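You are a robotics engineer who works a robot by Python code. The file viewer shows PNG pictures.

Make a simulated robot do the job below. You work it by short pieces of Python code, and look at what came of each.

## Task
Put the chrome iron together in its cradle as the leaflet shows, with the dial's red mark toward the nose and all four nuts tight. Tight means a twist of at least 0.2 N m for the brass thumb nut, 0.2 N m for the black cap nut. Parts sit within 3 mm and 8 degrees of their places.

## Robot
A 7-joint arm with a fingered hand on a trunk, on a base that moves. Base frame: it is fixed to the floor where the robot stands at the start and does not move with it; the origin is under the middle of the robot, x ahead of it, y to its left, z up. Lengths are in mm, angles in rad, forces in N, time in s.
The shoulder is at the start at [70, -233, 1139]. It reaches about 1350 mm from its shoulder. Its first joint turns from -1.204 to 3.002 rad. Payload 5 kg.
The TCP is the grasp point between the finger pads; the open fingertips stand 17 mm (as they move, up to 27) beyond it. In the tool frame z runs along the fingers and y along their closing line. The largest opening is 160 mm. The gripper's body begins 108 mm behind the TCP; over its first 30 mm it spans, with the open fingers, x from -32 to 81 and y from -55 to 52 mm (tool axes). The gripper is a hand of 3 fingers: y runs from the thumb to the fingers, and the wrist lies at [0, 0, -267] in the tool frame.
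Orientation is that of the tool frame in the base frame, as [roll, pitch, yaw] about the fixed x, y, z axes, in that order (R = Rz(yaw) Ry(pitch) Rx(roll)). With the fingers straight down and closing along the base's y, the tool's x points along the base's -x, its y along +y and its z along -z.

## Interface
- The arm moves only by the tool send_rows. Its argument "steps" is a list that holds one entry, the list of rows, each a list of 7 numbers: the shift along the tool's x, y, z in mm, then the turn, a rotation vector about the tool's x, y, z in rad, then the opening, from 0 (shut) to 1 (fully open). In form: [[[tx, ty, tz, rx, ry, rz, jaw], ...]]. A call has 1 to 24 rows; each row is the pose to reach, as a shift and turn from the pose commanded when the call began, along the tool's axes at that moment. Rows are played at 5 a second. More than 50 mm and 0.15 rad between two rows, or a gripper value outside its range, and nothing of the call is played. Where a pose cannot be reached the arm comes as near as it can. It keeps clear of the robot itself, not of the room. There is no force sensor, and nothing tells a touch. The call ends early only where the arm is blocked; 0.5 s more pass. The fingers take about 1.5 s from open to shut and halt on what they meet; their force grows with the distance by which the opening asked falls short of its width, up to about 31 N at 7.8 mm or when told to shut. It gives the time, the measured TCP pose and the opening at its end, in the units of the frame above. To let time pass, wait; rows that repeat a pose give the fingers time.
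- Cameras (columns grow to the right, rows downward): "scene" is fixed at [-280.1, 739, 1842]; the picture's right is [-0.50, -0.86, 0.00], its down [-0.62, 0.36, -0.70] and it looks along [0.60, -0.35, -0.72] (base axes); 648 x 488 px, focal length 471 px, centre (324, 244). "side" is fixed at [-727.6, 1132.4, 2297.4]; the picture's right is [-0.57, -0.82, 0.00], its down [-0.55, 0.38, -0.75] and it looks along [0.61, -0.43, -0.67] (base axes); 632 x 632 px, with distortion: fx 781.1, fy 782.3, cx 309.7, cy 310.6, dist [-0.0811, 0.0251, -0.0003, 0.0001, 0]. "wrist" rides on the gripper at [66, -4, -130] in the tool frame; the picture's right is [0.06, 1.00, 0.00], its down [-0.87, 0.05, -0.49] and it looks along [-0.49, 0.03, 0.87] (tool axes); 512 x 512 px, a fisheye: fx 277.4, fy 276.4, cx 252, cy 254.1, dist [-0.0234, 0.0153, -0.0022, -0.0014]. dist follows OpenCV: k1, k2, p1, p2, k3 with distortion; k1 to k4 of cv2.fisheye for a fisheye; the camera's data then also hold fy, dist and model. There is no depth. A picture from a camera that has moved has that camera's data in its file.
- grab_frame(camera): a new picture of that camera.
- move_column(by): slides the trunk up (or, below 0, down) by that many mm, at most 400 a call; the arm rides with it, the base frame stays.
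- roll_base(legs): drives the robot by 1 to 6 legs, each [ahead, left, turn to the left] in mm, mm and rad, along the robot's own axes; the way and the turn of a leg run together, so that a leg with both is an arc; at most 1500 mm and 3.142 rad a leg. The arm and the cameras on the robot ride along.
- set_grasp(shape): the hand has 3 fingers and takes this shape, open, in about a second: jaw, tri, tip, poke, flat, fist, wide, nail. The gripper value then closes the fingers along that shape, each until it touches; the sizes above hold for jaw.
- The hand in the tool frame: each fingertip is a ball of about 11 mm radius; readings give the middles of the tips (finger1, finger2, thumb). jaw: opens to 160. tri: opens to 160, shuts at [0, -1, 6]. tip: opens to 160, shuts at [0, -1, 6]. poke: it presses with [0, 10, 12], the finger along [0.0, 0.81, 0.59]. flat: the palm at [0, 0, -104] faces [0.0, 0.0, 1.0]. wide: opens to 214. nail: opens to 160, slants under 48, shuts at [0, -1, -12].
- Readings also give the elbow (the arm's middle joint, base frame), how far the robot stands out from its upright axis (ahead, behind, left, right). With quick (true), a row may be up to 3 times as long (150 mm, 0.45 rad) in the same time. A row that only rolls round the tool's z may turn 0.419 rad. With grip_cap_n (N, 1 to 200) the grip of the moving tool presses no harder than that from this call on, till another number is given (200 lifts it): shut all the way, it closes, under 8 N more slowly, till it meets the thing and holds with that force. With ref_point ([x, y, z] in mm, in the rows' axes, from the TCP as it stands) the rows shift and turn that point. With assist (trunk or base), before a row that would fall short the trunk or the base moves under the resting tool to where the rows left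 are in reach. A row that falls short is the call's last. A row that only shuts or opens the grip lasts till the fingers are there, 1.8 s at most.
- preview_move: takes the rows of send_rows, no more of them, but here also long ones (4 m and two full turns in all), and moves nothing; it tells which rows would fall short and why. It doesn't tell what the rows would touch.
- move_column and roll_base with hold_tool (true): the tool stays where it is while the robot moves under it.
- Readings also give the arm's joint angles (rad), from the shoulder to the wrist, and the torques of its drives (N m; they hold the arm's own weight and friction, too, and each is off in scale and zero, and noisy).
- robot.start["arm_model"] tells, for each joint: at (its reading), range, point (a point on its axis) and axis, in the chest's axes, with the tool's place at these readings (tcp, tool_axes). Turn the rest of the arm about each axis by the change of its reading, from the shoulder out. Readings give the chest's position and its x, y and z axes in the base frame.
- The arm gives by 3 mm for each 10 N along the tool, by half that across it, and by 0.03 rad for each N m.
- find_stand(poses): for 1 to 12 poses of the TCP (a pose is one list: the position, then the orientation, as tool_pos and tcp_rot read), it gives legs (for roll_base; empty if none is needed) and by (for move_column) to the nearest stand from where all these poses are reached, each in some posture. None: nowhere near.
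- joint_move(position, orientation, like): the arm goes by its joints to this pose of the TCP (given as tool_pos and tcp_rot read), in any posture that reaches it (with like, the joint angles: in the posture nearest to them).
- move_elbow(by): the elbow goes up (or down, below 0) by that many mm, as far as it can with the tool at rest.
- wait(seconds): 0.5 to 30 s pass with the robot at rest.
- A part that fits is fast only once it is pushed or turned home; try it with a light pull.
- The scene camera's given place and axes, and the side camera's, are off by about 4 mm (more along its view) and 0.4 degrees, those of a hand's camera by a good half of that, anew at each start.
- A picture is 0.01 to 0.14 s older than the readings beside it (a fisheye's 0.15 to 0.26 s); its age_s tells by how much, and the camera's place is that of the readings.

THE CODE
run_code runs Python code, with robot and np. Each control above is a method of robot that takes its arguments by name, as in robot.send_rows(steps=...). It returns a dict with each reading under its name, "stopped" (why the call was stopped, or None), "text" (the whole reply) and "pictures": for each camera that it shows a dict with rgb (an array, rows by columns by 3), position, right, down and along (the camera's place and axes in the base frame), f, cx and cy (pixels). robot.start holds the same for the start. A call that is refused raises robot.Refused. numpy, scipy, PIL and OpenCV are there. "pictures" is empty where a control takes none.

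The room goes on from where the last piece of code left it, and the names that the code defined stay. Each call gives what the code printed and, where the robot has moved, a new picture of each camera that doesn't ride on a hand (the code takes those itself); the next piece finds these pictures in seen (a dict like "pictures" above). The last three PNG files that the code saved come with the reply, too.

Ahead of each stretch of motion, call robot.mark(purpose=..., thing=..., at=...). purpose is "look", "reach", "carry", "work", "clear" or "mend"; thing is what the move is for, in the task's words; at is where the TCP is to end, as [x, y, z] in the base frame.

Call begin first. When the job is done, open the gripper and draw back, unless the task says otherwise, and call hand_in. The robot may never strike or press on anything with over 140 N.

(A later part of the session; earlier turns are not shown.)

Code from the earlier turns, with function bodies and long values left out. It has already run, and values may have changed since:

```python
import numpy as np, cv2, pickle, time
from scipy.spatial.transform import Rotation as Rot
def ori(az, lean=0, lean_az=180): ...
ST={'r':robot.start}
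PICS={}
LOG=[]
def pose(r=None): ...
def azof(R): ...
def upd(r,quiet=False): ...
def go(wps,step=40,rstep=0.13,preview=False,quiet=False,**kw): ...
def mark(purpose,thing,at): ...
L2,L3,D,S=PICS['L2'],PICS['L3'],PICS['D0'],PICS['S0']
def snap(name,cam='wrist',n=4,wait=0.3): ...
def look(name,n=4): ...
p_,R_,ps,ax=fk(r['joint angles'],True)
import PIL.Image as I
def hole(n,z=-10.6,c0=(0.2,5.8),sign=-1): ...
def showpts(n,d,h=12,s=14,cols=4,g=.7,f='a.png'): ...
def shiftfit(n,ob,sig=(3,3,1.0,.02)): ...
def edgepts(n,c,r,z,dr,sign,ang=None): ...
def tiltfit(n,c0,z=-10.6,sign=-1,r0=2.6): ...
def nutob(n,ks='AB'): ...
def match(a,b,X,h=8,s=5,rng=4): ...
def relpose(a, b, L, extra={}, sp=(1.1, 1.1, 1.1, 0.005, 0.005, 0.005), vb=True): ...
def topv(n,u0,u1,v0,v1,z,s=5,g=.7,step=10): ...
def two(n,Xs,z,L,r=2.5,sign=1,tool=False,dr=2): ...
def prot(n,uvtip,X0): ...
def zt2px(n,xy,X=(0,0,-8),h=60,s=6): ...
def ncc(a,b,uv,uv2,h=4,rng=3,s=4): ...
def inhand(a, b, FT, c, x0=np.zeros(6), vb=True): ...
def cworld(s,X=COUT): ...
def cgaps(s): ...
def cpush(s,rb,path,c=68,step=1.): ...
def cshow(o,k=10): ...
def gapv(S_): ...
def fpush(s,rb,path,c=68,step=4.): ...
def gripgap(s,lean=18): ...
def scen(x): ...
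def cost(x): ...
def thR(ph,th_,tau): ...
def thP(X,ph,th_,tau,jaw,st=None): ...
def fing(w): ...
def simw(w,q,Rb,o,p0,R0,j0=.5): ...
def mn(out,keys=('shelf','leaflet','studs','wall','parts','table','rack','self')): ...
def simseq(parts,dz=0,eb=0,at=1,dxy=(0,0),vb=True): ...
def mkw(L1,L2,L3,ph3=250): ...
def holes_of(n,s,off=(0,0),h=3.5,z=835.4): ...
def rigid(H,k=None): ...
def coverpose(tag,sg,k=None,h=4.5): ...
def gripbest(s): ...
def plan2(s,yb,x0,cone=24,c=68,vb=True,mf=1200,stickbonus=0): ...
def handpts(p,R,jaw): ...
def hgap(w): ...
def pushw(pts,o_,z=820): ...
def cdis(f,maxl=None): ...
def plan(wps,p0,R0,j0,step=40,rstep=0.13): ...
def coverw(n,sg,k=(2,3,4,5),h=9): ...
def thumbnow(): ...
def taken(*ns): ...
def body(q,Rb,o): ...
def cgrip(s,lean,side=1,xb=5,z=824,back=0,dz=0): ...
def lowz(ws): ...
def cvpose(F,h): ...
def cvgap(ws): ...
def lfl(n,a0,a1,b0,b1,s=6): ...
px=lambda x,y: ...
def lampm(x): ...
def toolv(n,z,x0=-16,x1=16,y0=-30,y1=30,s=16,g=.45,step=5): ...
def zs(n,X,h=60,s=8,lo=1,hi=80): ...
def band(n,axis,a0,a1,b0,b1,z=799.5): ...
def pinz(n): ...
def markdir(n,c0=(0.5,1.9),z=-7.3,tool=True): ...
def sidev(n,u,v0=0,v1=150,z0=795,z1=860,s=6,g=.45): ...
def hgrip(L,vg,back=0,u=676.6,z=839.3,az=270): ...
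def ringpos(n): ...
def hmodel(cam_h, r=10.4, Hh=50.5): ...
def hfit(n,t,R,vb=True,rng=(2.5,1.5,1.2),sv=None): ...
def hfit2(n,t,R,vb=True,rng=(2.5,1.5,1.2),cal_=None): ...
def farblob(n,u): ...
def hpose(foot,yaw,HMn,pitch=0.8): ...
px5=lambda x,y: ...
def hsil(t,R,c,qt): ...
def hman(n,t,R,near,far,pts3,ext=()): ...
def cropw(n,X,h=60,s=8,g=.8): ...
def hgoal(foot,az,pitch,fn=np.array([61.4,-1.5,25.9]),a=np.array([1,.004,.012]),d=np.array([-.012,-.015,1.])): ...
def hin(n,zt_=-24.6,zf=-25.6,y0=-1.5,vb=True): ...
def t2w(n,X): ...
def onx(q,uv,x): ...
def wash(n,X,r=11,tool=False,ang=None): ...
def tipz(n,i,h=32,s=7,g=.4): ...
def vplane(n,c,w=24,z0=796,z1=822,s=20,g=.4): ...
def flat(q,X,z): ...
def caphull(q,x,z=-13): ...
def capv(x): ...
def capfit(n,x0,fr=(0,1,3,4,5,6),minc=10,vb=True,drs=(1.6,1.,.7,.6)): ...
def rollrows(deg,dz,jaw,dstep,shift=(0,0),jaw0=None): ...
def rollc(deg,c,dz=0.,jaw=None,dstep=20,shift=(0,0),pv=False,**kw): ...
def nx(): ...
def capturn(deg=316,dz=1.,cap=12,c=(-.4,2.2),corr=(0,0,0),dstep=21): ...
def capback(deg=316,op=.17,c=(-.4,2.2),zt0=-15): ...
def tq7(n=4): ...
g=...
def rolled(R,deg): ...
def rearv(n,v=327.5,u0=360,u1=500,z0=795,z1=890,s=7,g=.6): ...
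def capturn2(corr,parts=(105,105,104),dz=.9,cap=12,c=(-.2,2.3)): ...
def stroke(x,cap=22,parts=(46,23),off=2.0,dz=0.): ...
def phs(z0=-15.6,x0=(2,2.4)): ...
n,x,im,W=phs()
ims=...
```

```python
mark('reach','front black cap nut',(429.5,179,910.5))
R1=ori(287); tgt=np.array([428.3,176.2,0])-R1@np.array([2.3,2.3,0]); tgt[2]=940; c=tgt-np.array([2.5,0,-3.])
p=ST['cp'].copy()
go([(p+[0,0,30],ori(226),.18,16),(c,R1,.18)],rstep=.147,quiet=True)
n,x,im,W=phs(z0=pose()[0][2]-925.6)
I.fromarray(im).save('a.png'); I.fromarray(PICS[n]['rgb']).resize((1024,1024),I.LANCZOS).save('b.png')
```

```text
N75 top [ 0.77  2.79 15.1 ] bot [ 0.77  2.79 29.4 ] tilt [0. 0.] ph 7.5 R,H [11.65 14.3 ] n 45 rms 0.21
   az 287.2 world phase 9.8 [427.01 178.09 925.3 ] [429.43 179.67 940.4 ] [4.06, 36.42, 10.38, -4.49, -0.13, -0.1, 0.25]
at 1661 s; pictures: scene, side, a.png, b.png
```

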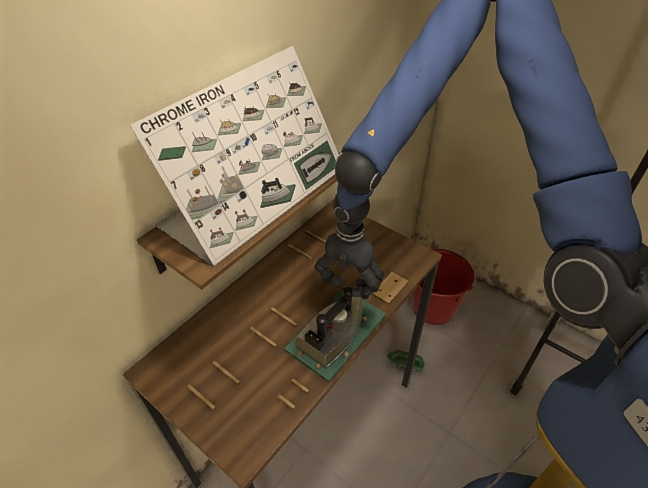

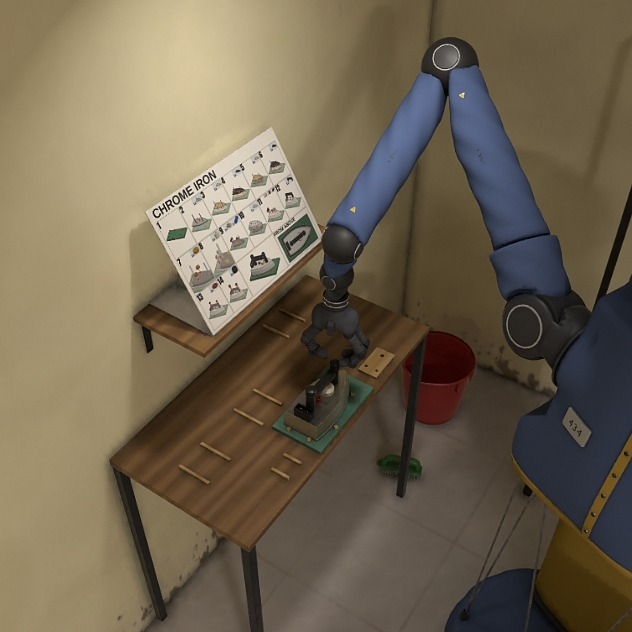

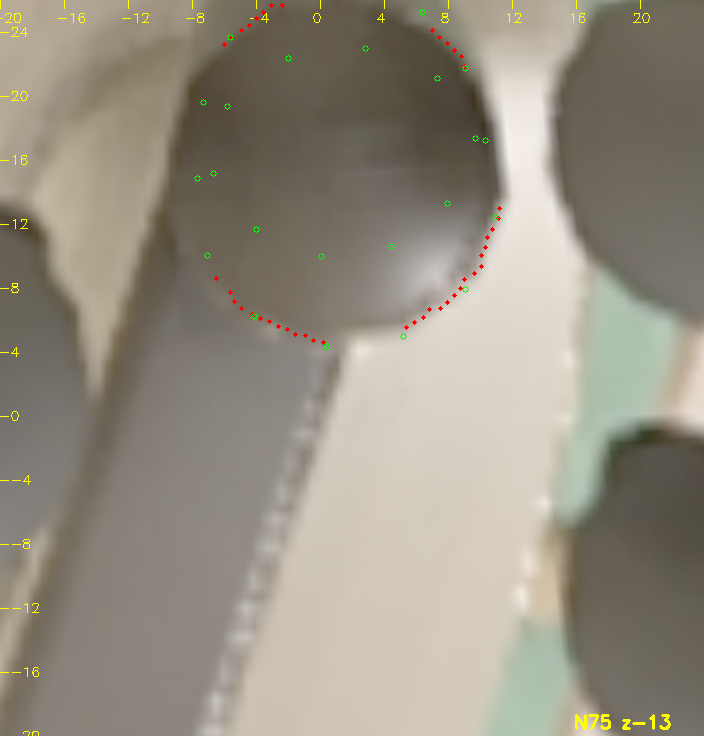

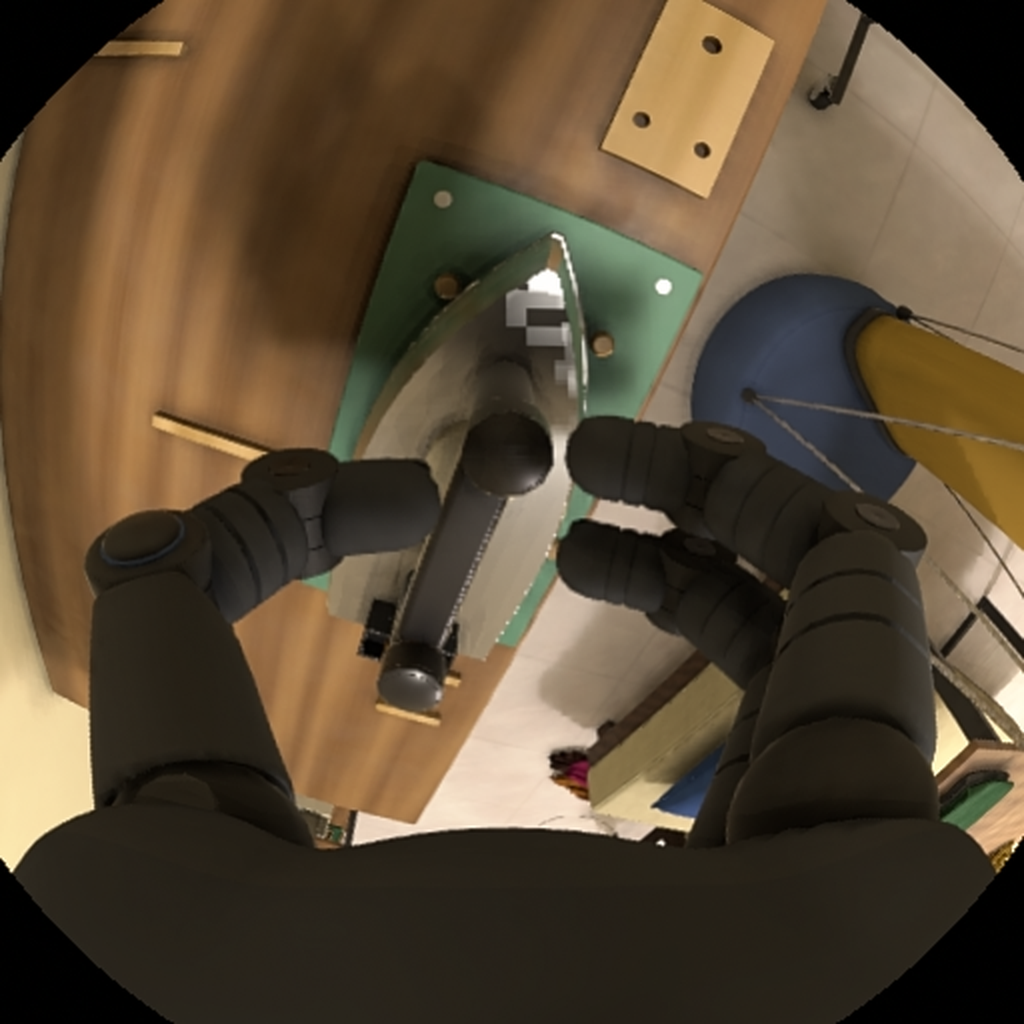

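```python
R=ST['cR']; p=ST['cp']+R@np.array([.5,-.4,30.0])
go([(p,R,.18,14)],quiet=True)
n=nx(); look(n,n=8); print(n,pose()[0],ST['r']['fingertips'],ST['r']['joint torques'])
x,im=capfit(n,[2.3,2.3,-15.4,0,0,0,13.3,14.3],fr=(0,1,5),drs=(1.8,1.2,.7,.5)); print('   world phase',round((azof(PICS[n]['tR'])-x[5])%30,1),t2w(n,x[:3]))
I.fromarray(im).save('a.png'); I.fromarray(PICS[n]['rgb']).resize((1024,1024),I.LANCZOS).save('b.png')
```

```text
N76 [430.06 180.17 910.3 ] [[15.0, 25.0, -11.7], [-14.7, 26.6, -11.4], [-0.1, -26.9, -13.1]] [5.43, 37.56, 9.96, -3.64, -0.01, -0.03, 0.14]
N76 top [  3.02   2.   -15.4 ] bot [ 3.02  2.   -1.1 ] tilt [0. 0.] ph 5.4 R,H [13.3 14.3] n 112 rms 0.18
   world phase 11.8 [429.03 176.71 925.7 ]
at 1662 s; pictures: scene, side, a.png, b.png
```

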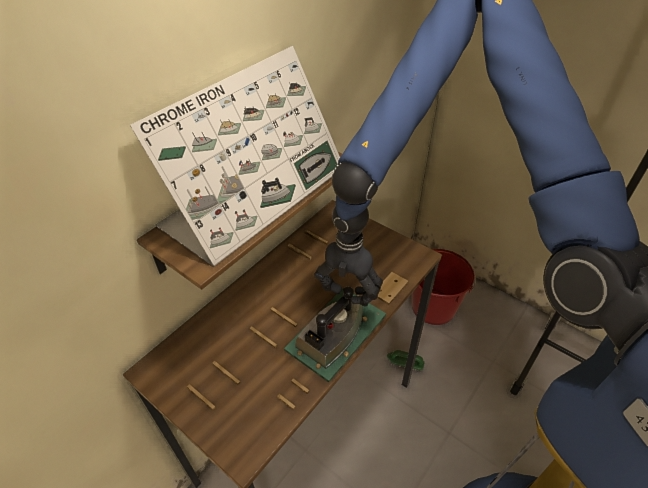

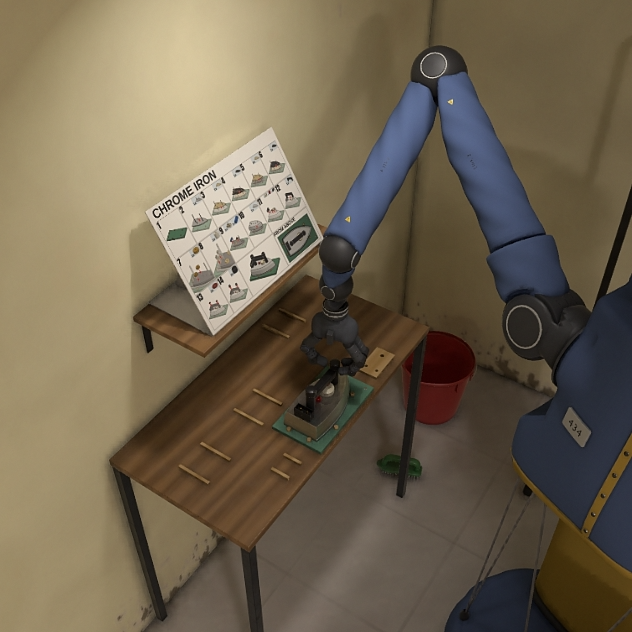

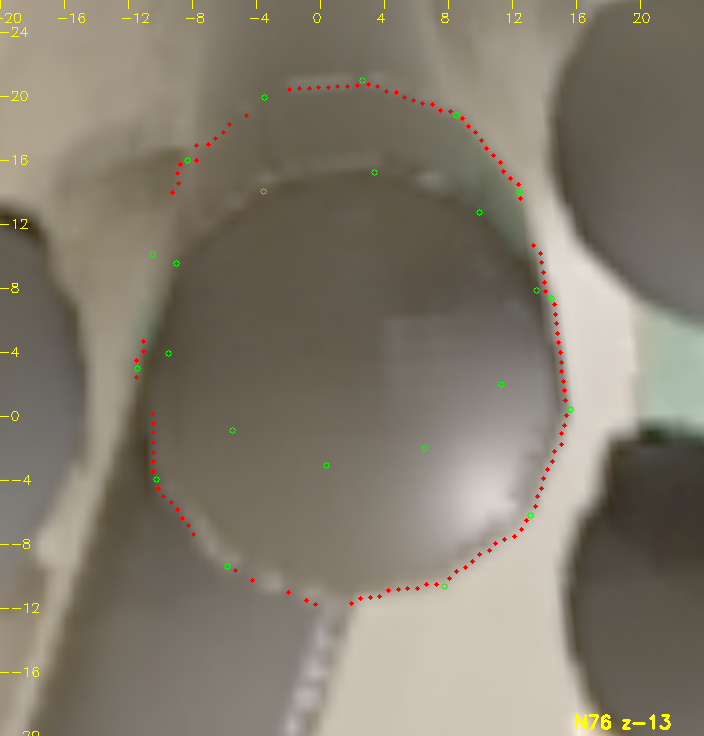

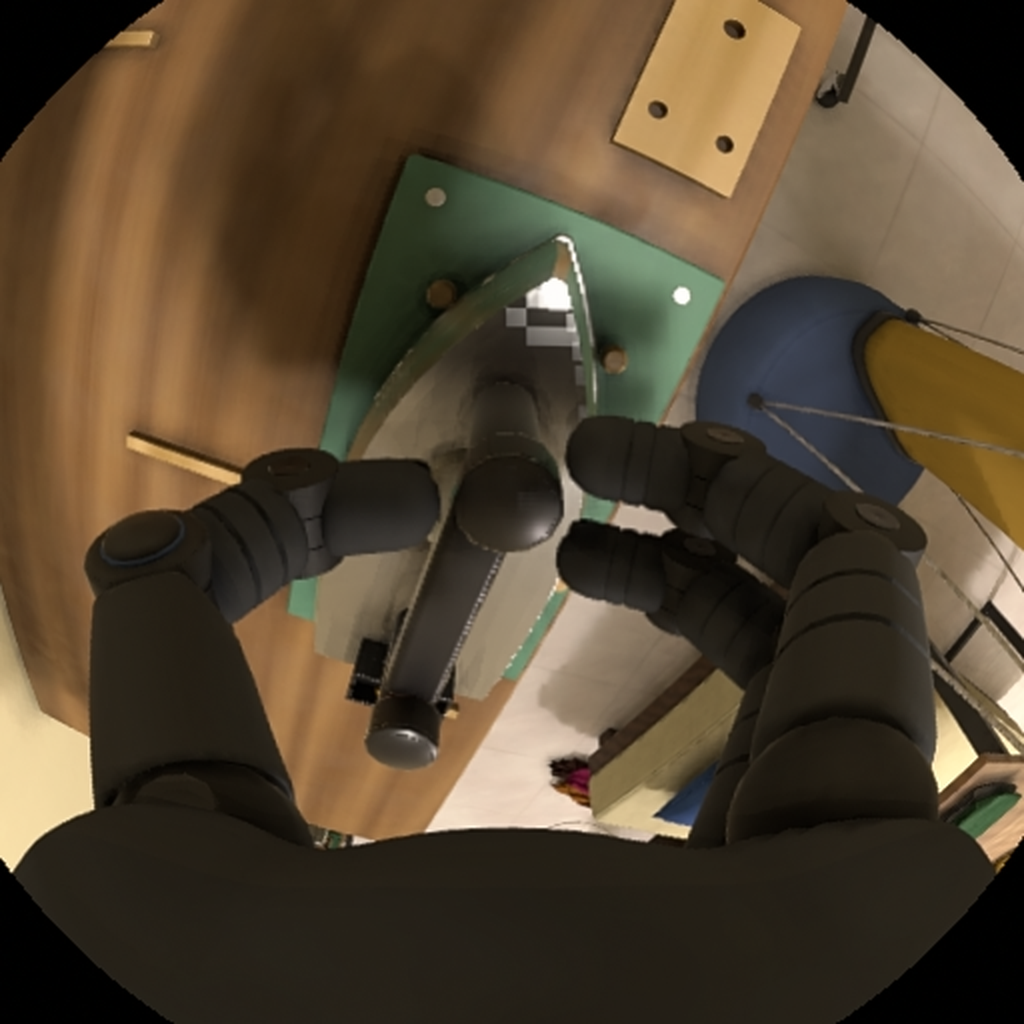

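```python
mark('work','front black cap nut',(431,175.5,910.5))
stroke(x,off=2.3)
n,x,im,W=phs()
I.fromarray(im).save('a.png'); I.fromarray(PICS[n]['rgb']).resize((1024,1024),I.LANCZOS).save('b.png')
```

```text
[[14.7, 19.9, -11.9], [-15.4, 17.2, -12.4], [0.2, -20.2, -14.5]] 17.8 [5.14, 38.88, 10.31, -5.18, -0.2, -0.39, 0.21] [430.17 179.91 909.5 ]
t 1664.4 stop None open 14.7 j7 0.51 tq [4.72, 38.48, 11.63, -5.55, 0.4, -0.74, 0.42] meas-cmd [ 1.3 -0.4 -3.4]
    [[15.4, 16.4, -12.3], [-15.4, 17.2, -12.4], [0.4, -19.6, -12.6]]
None [[15.1, 24.4, -11.7], [-15.2, 25.1, -11.8], [0.3, -26.7, -14.4]] [2.99, 37.19, 10.58, -3.31, 0.05, -0.11, 0.11]
N77 top [  1.1    2.19 -15.6 ] bot [ 1.1   2.19 -1.3 ] tilt [0. 0.] ph 15.5 R,H [13.34 14.3 ] n 127 rms 0.19
   az 218.2 world phase 22.7 [428.06 176.93 925.61] [430.23 175.92 910.  ] [3.58, 37.37, 11.04, -3.01, 0.19, 0.02, 0.14]
at 1666 s; pictures: scene, side, a.png, b.png
```

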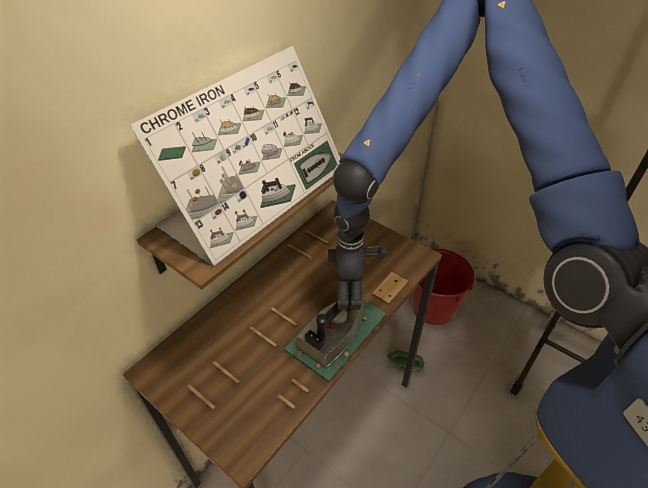

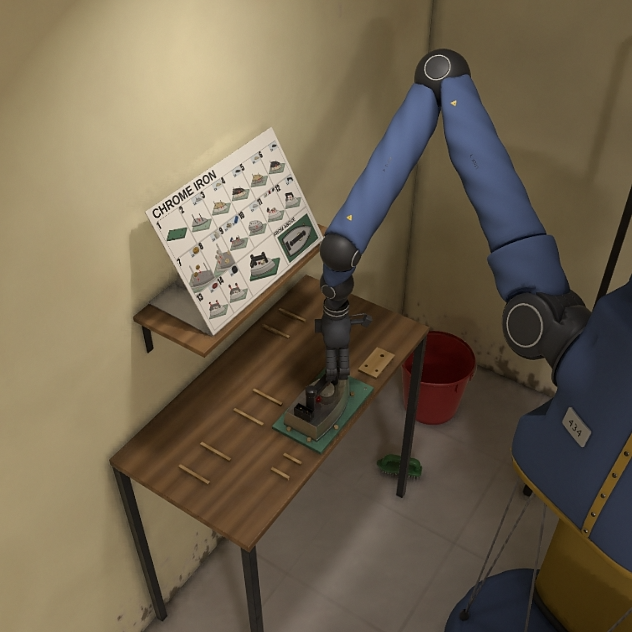

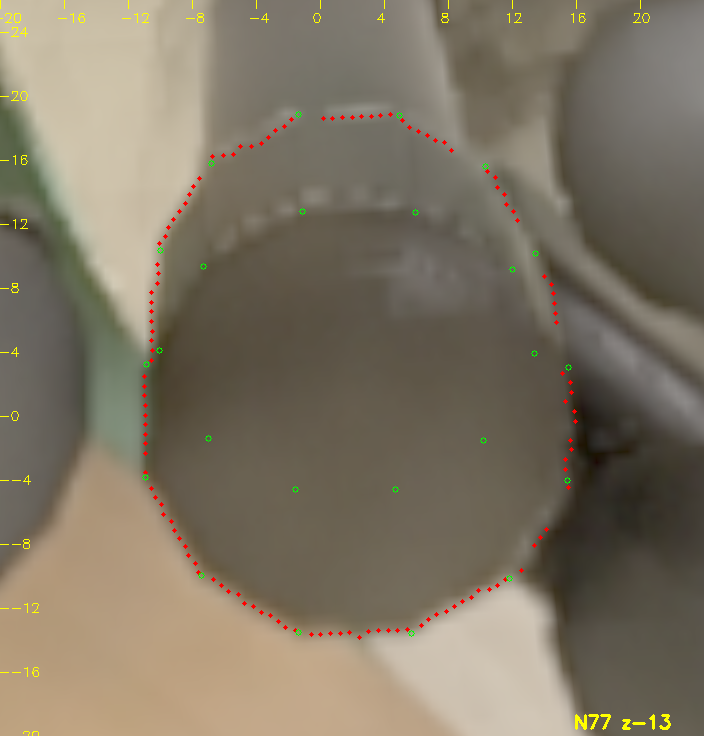

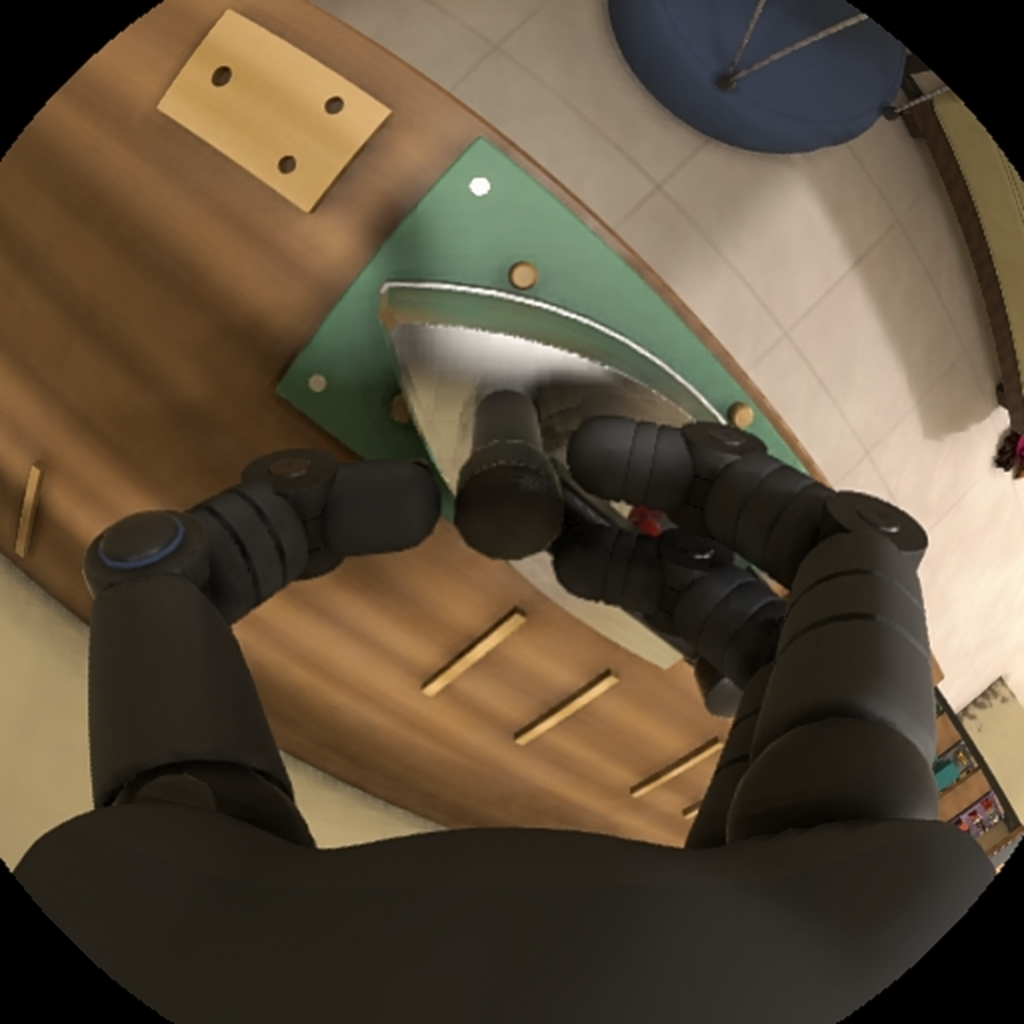

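```python
rollc(-69,(1.1,2.2),jaw=.18,dstep=23)
n=nx(); look(n,n=8); print(n,pose()[0],ST['r']['fingertips'],ST['r']['joint torques'])
x,im=capfit(n,[2.0,2.3,-15.4,0,0,0,13.3,14.3],fr=(0,1,5),drs=(2.2,1.8,1.2,.7,.5)); print('   world phase',round((azof(PICS[n]['tR'])-x[5])%30,1),t2w(n,x[:3]))
I.fromarray(im).save('c.png')
if abs(x[0]-2)<2.5 and abs(x[1]-2.3)<2:
    stroke(x,off=2.3)
    n,x,im,W=phs()
    I.fromarray(im).save('a.png'); I.fromarray(PICS[n]['rgb']).resize((1024,1024),I.LANCZOS).save('b.png')
```

```text
t 1667.5 stop None open 28.8 j7 -0.284 tq [4.98, 37.86, 9.88, -3.39, 0.1, -0.19, 0.2] meas-cmd [ 3.   2.1 -0.2]
N78 [431.4 180.3 912.5] [[15.1, 24.4, -11.7], [-15.2, 25.1, -11.8], [-0.4, -26.3, -12.9]] [5.22, 38.21, 9.62, -2.77, -0.05, -0.05, 0.17]
N78 top [  2.2    2.81 -15.4 ] bot [ 2.2   2.81 -1.1 ] tilt [0. 0.] ph 25.0 R,H [13.3 14.3] n 114 rms 0.22
   world phase 22.2 [429.34 177.37 927.9 ]
[[15.5, 18.0, -12.3], [-15.3, 16.7, -12.1], [-0.7, -21.6, -14.1]] 16.6 [5.65, 39.32, 10.08, -3.7, -0.03, -0.32, 0.22] [430.92 178.23 910.4 ]
t 1670.4 stop None open 12.4 j7 0.511 tq [8.78, 37.38, 15.49, -5.58, 3.44, -0.87, 0.32] meas-cmd [ 0.8 -3.5 -2.8]
    [[15.9, 10.8, -12.7], [-15.2, 19.6, -12.4], [-0.2, -19.5, -14.0]]
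None [[14.9, 26.3, -11.5], [-14.7, 24.9, -11.8], [0.1, -24.4, -12.6]] [3.95, 37.93, 10.25, -3.08, 0.1, -0.02, 0.12]
N79 top [  1.47   1.98 -15.6 ] bot [ 1.47  1.98 -1.3 ] tilt [0. 0.] ph 20.4 R,H [13.14 14.3 ] n 118 rms 0.2
   az 218.2 world phase 17.9 [428.06 175.8  926.51] [430.39 175.22 910.9 ] [4.07, 37.39, 10.89, -3.97, -0.05, -0.09, 0.11]
at 1673 s; pictures: scene, side, c.png, a.png, b.png
```

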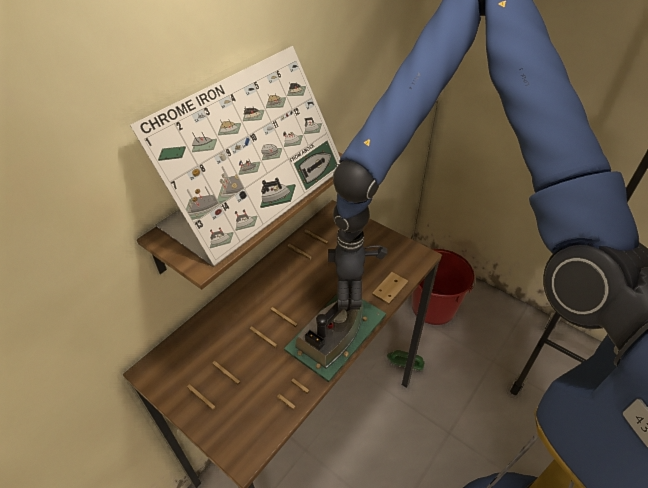

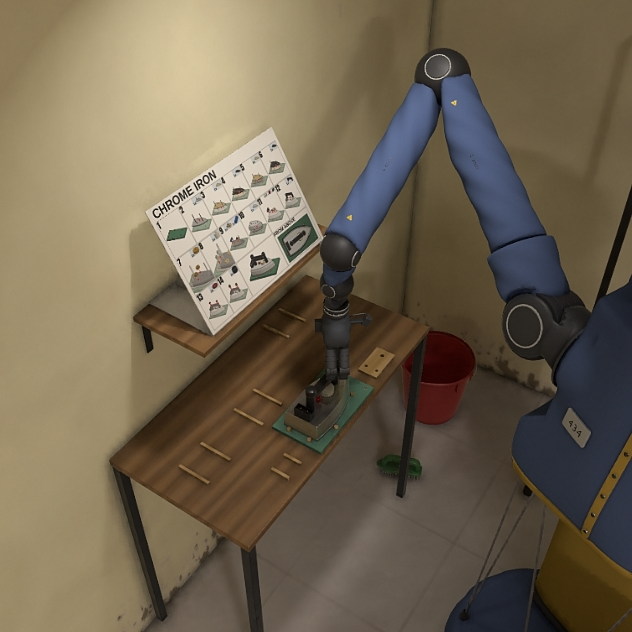

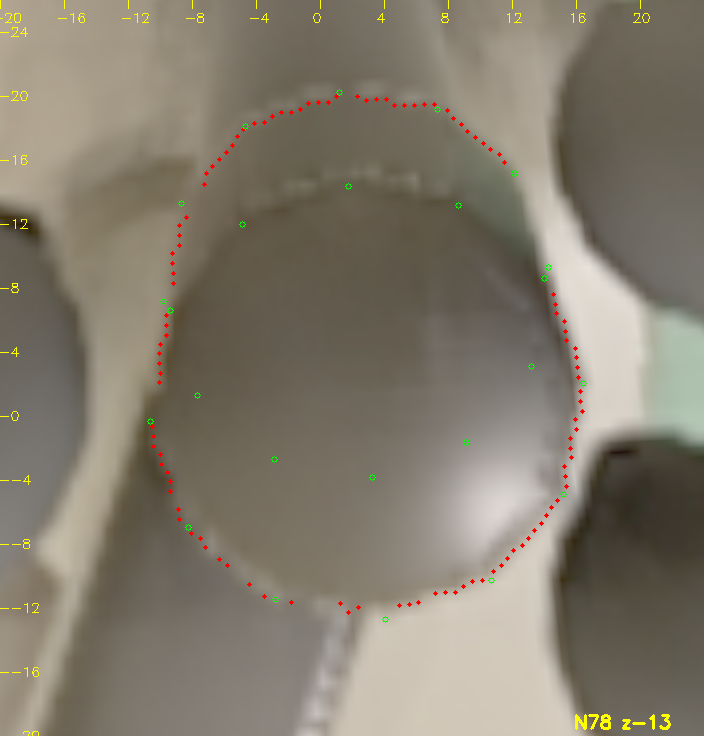

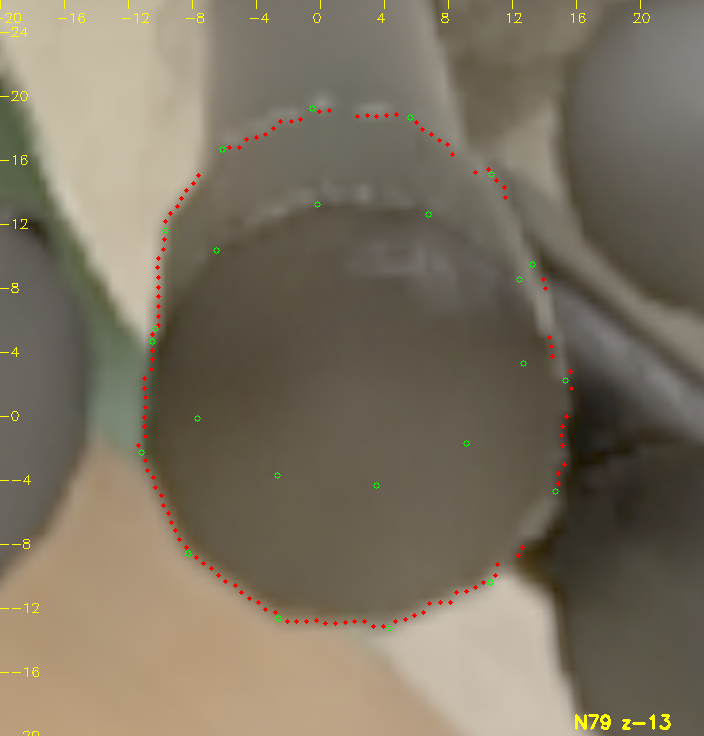

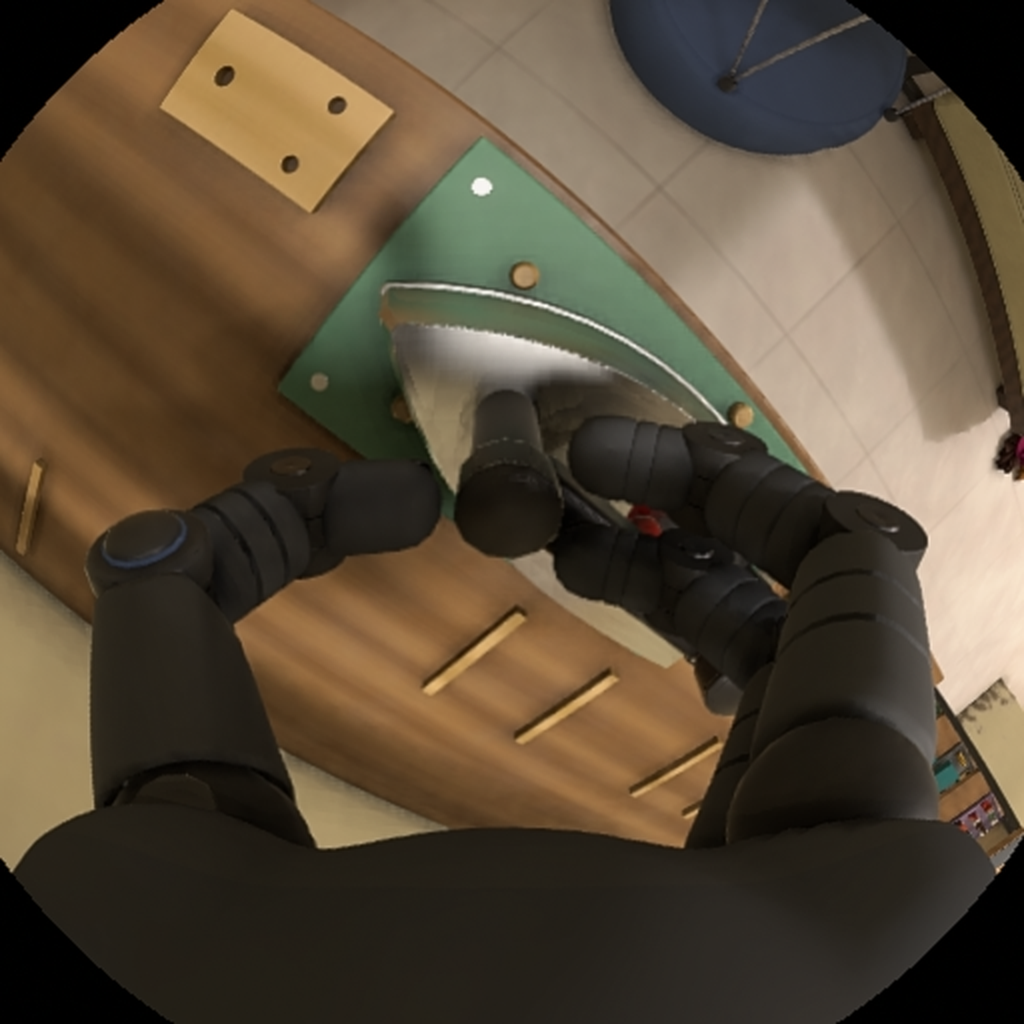

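```python
print(list(PICS['N79'].keys()))
ks=[k for k in PICS if k[0]=='k']
print(len(ks))
for k in ks:
    q=PICS[k]
    if 'tips' in q and q['tips'] is not None: print(k,np.round(q['tp'],0).astype(int).tolist(),round(azof(q['tR'])),[t[1:] for t in np.array(q['tips']).round(1).tolist()])
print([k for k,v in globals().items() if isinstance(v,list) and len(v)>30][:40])
```

```text
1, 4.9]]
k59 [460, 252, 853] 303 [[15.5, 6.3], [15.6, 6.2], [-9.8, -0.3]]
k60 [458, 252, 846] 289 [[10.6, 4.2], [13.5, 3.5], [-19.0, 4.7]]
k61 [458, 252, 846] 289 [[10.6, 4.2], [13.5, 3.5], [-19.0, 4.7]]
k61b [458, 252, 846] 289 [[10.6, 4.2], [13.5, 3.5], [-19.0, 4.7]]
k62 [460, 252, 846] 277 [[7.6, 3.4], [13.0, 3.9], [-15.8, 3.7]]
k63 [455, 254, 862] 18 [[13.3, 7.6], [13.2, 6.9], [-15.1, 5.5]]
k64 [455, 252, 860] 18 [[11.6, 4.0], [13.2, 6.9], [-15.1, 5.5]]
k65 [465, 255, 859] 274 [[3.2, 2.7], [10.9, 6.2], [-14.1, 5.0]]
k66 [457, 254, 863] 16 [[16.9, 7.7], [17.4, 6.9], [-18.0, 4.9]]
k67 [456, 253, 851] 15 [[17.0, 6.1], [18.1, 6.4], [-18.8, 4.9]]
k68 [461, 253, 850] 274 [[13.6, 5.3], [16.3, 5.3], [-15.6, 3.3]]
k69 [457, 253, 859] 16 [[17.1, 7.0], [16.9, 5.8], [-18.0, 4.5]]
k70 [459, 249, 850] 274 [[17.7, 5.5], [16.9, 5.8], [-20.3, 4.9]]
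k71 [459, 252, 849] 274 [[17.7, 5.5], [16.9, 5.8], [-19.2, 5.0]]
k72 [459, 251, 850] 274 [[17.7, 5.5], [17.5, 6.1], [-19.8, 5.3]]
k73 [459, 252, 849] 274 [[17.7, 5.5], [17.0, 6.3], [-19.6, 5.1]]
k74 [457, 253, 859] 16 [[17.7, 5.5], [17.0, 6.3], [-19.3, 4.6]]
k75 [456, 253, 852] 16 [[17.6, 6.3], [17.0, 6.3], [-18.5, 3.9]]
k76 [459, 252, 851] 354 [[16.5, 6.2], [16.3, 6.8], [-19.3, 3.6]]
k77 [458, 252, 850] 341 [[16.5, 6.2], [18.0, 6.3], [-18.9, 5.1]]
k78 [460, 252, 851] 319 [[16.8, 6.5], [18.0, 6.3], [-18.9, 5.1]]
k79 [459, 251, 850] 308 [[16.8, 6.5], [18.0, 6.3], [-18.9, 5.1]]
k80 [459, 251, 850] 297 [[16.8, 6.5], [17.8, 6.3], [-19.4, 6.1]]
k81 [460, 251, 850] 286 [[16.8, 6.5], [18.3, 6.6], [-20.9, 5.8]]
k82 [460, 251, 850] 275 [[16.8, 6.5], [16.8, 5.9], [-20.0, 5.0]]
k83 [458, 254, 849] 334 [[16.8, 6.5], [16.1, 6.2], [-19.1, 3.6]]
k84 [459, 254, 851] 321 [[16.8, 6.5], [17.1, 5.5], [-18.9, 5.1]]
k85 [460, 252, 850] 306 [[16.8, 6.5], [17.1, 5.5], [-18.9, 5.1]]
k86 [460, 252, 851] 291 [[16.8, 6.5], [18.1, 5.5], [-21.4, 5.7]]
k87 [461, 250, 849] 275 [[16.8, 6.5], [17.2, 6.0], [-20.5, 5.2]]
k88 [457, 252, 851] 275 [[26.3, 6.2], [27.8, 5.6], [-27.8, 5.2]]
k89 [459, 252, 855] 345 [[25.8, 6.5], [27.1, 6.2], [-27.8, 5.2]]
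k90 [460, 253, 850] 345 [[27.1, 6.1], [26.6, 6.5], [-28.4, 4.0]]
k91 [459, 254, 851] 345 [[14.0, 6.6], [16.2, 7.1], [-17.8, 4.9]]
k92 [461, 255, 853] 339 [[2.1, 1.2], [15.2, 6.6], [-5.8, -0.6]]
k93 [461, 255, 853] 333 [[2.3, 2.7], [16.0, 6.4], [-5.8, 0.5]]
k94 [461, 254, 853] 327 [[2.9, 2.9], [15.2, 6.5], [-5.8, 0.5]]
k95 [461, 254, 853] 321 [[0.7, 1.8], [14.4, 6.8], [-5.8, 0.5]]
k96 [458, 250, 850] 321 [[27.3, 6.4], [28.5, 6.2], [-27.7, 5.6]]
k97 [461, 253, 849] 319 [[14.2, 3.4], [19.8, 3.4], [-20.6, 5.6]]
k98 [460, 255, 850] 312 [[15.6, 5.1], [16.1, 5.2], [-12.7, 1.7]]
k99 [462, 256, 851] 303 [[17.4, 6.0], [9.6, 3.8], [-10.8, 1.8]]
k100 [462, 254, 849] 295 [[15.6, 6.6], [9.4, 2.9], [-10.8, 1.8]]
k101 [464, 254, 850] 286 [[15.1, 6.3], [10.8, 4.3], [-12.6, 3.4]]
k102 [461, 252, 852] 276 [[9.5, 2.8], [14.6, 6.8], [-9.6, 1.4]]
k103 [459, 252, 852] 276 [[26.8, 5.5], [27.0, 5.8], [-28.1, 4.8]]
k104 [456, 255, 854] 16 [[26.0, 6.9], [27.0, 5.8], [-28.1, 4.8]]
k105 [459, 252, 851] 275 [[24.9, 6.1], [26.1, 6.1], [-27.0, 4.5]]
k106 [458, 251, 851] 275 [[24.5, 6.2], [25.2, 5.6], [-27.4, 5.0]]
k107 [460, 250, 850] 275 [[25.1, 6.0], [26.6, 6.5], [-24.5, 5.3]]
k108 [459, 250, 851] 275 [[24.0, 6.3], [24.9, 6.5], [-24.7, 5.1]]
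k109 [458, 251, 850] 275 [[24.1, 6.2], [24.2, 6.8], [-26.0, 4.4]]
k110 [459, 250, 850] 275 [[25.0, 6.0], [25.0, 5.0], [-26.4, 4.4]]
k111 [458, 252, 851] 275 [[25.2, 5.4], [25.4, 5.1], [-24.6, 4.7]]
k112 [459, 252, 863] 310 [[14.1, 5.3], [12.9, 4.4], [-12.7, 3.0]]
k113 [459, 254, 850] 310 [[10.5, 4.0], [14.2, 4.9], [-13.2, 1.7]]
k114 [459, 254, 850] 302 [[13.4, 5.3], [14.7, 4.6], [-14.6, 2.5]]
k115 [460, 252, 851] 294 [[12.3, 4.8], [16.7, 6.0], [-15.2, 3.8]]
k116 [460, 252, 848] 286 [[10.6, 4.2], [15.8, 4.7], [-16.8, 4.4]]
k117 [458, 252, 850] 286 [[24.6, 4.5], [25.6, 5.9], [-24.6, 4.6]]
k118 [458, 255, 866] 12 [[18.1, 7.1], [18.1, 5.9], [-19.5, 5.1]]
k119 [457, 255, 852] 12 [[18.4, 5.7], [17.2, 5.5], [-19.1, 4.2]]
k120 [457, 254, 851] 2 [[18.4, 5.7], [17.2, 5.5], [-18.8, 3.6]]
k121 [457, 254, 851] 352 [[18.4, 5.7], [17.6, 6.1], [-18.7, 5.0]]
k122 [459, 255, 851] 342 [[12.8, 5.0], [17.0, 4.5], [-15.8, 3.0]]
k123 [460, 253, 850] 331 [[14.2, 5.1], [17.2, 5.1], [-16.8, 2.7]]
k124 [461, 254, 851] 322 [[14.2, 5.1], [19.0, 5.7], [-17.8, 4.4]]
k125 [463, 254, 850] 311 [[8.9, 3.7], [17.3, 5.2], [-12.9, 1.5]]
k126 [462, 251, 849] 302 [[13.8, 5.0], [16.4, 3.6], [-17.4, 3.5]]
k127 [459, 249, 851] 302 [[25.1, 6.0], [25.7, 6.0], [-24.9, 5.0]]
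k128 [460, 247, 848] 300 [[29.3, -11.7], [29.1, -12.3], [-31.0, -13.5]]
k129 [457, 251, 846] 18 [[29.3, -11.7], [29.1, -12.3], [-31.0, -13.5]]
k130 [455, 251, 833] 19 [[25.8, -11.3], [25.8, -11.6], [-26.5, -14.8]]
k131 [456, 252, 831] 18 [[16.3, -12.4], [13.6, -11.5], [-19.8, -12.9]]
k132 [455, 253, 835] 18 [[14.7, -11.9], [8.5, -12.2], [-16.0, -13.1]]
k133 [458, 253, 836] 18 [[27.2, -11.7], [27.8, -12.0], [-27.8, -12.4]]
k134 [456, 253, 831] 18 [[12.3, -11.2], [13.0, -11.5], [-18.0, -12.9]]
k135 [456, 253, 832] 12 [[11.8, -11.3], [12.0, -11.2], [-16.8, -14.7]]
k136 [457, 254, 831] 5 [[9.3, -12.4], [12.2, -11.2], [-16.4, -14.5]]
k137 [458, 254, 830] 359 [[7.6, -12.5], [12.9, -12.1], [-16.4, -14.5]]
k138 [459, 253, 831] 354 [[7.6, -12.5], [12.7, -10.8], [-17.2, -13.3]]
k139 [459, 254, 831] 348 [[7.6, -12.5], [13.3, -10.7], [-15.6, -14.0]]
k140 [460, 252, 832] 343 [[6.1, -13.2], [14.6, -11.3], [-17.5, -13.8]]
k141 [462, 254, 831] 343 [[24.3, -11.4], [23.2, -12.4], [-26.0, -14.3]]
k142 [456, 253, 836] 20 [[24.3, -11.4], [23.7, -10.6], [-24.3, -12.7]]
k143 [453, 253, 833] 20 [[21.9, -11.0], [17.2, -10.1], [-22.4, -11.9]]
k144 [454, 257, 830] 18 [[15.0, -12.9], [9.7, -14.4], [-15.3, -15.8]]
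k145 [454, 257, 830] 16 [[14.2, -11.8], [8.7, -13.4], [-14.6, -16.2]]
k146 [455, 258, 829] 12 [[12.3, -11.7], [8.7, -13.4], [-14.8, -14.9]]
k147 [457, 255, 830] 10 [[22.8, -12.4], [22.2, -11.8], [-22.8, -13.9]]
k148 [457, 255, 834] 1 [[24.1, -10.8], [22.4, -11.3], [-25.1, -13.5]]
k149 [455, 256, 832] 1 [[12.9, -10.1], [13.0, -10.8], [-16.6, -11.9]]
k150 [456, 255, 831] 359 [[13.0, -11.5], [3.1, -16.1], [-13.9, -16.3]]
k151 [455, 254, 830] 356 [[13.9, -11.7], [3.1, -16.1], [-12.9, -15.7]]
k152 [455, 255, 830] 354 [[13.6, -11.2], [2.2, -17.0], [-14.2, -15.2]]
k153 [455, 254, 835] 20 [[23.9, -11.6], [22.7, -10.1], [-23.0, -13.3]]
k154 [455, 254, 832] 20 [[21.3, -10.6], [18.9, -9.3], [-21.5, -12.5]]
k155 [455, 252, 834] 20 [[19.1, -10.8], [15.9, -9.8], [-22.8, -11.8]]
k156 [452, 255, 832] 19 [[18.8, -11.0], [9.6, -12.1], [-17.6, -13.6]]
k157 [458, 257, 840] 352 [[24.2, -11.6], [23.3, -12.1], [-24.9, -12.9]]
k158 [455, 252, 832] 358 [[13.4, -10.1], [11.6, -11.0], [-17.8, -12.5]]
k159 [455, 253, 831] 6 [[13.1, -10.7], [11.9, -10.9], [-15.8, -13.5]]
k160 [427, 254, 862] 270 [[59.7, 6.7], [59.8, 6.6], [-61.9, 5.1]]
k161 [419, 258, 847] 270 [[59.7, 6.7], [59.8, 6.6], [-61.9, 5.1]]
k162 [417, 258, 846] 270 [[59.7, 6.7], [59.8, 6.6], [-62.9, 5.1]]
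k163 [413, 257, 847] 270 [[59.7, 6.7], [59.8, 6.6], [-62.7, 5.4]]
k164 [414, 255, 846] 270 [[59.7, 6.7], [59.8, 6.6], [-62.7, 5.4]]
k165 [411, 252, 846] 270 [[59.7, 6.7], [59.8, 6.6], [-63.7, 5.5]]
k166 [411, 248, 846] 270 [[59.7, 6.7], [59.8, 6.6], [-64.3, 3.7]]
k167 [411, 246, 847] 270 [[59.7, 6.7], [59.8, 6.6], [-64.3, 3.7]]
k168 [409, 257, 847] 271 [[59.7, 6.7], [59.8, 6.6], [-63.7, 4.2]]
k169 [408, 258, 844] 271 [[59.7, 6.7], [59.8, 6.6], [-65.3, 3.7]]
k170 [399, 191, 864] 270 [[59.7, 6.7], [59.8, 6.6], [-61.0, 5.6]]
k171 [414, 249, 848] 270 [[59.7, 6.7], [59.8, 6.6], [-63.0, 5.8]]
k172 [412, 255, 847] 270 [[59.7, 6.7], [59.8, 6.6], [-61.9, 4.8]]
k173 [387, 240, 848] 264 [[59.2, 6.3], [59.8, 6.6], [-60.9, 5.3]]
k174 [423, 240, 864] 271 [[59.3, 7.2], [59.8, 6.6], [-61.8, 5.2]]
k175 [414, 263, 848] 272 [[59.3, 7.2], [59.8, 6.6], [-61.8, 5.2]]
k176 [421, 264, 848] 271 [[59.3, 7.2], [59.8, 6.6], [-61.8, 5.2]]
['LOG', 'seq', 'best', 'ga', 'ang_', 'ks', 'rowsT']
at 1673 s; pictures: none, as the robot has not moved
```

```python
print(len(LOG), type(LOG[0]))
print(str(LOG[0])[:600]); print(str(LOG[-1])[:600])
print(list(PICS['N79'].keys()))
print([ (k,len([j for j in PICS if j.rstrip('0123456789b')==k])) for k in dict.fromkeys(j.rstrip('0123456789b') for j in PICS)])
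```

```text
1268 <class 'dict'>
{'stopped': 'stopped in row 2: the arm was blocked; the commanded pose is now the measured one', 'text': "clock: 0.9\ntool_pos: [717.9, -566.7, 1172.6]\ntcp_rot: [3.129, 0.005, -3.071]\nopening: 160.0\nshape: jaw\nfingertips: [[14.7, 90.5, 6.0], [-14.9, 89.4, 6.3], [-1.0, -91.8, 4.8]]\njoint angles: [-0.344, 2.543, 0.201, 1.564, -1.203, 0.897, 0.387]\njoint torques: [34.04, 24.31, 10.9, -14.05, -0.07, 0.11, 0.23]\nelbow: [262.8, -542.4, 1566.7]\njoints allow a turn about the tool's z of: [2.618, -3.316]\ntrunk travel left (down, up): [-529.0, 411.0]\nrobot x, y, heading: [-0.5, 1.3, -0.0]\nsta
{'stopped': None, 'text': 'clock: 1672.7\ntool_pos: [337.9, 319.0, 910.9]\ntcp_rot: [3.136, 0.0, -2.104]\nopening: 29.8\nshape: nail\nfingertips: [[14.5, 24.1, -11.0], [-14.7, 24.9, -11.8], [0.1, -24.4, -12.6]]\njoint angles: [0.347, 2.222, -0.965, 2.386, -0.785, 0.08, 0.911]\njoint torques: [4.07, 37.39, 10.89, -3.97, -0.05, -0.09, 0.11]\nelbow: [375.2, 13.3, 1572.6]\ntrunk travel left (down, up): [-659.0, 281.0]\nrobot x, y, heading: [-318.7, 62.1, 1.526]\nstands out: [352.0, 280.0, 280.0, 798.0]\nchest position: [-313.2, 62.2, 1267.1]\nchest axes: [[0.0456, 0.999, -0.0009], [-0.9989, 0.0456
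['position', 'right', 'down', 'along', 'f', 'cx', 'cy', 'fy', 'dist', 'model', 'age_s', 'rgb', 'tp', 'tR', 'tips', 'q', 'cp', 'cR']
[('S', 1), ('D', 1), ('W', 28), ('L', 8), ('A', 11), ('B', 8), ('L4c', 1), ('L5c', 1), ('L6c', 1), ('L7c', 1), ('M', 10), ('N', 81), ('Snow', 1), ('n', 14), ('s', 2), ('d', 2), ('r', 2), ('e', 15), ('m', 15), ('p', 10), ('f', 10), ('fs', 1), ('fd', 1), ('g', 10), ('gs', 1), ('gd', 1), ('h', 18), ('k', 178), ('sk', 1), ('dk', 1), ('u', 7), ('v', 15), ('w', 9), ('x', 7), ('y', 18), ('cs', 1), ('cd', 1), ('y2scene', 1), ('y2side', 1), ('y3scene', 1), ('y3side', 1), ('y16s', 1), ('z', 32), ('z5s', 1), ('z5d', 1), ('z18s', 1), ('z18d', 1), ('H', 19), ('H4s', 1), ('H4d', 1), ('H7s', 1), ('H7d', 1), ('H8s', 1), ('H8d', 1), ('W0s', 1), ('W0d', 1), ('Ns', 2), ('Nd', 2), ('Ps', 1), ('Pd', 1), ('Qs', 1), ('Qd', 1), ('Rs', 1), ('Rd', 1)]
at 1673 s; pictures: none, as the robot has not moved
```

```python
import matplotlib
matplotlib.use('Agg')
import matplotlib.pyplot as plt
D=np.array([[r['clock'],*r['tool_pos'],r['opening'],r['joint angles'][6],*r['joint torques'][4:],r['shape']=='nail',*np.array(r['fingertips'])[:,1]] for r in LOG if 'clock' in r and 'joint torques' in r and np.array(r['fingertips']).shape==(3,3)],float)
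print(D.shape)
fig,ax=plt.subplots(4,1,figsize=(16,11),sharex=True)
ax[0].plot(D[:,0],D[:,3],'.'); ax[0].set_ylim(790,960); ax[1].plot(D[:,0],D[:,4],'.'); ax[1].set_ylim(-15,40)
g=D[:,4]<20
ax[2].plot(D[~g,0],D[~g,8],'.',c='0.6'); ax[2].plot(D[g,0],D[g,8],'r.'); ax[2].set_ylim(-.4,1.); ax[2].grid()
ax[3].plot(D[:,0],D[:,2],'.'); ax[3].plot(D[:,0],D[:,1],'.'); ax[3].set_ylim(200,500)
plt.tight_layout(); plt.savefig('a.png',dpi=90)
```

```text
Traceback (most recent call last):
  File "code703", line 1, in <module>
    import matplotlib
ModuleNotFoundError: No module named 'matplotlib'
at 1673 s; pictures: none, as the robot has not moved
```

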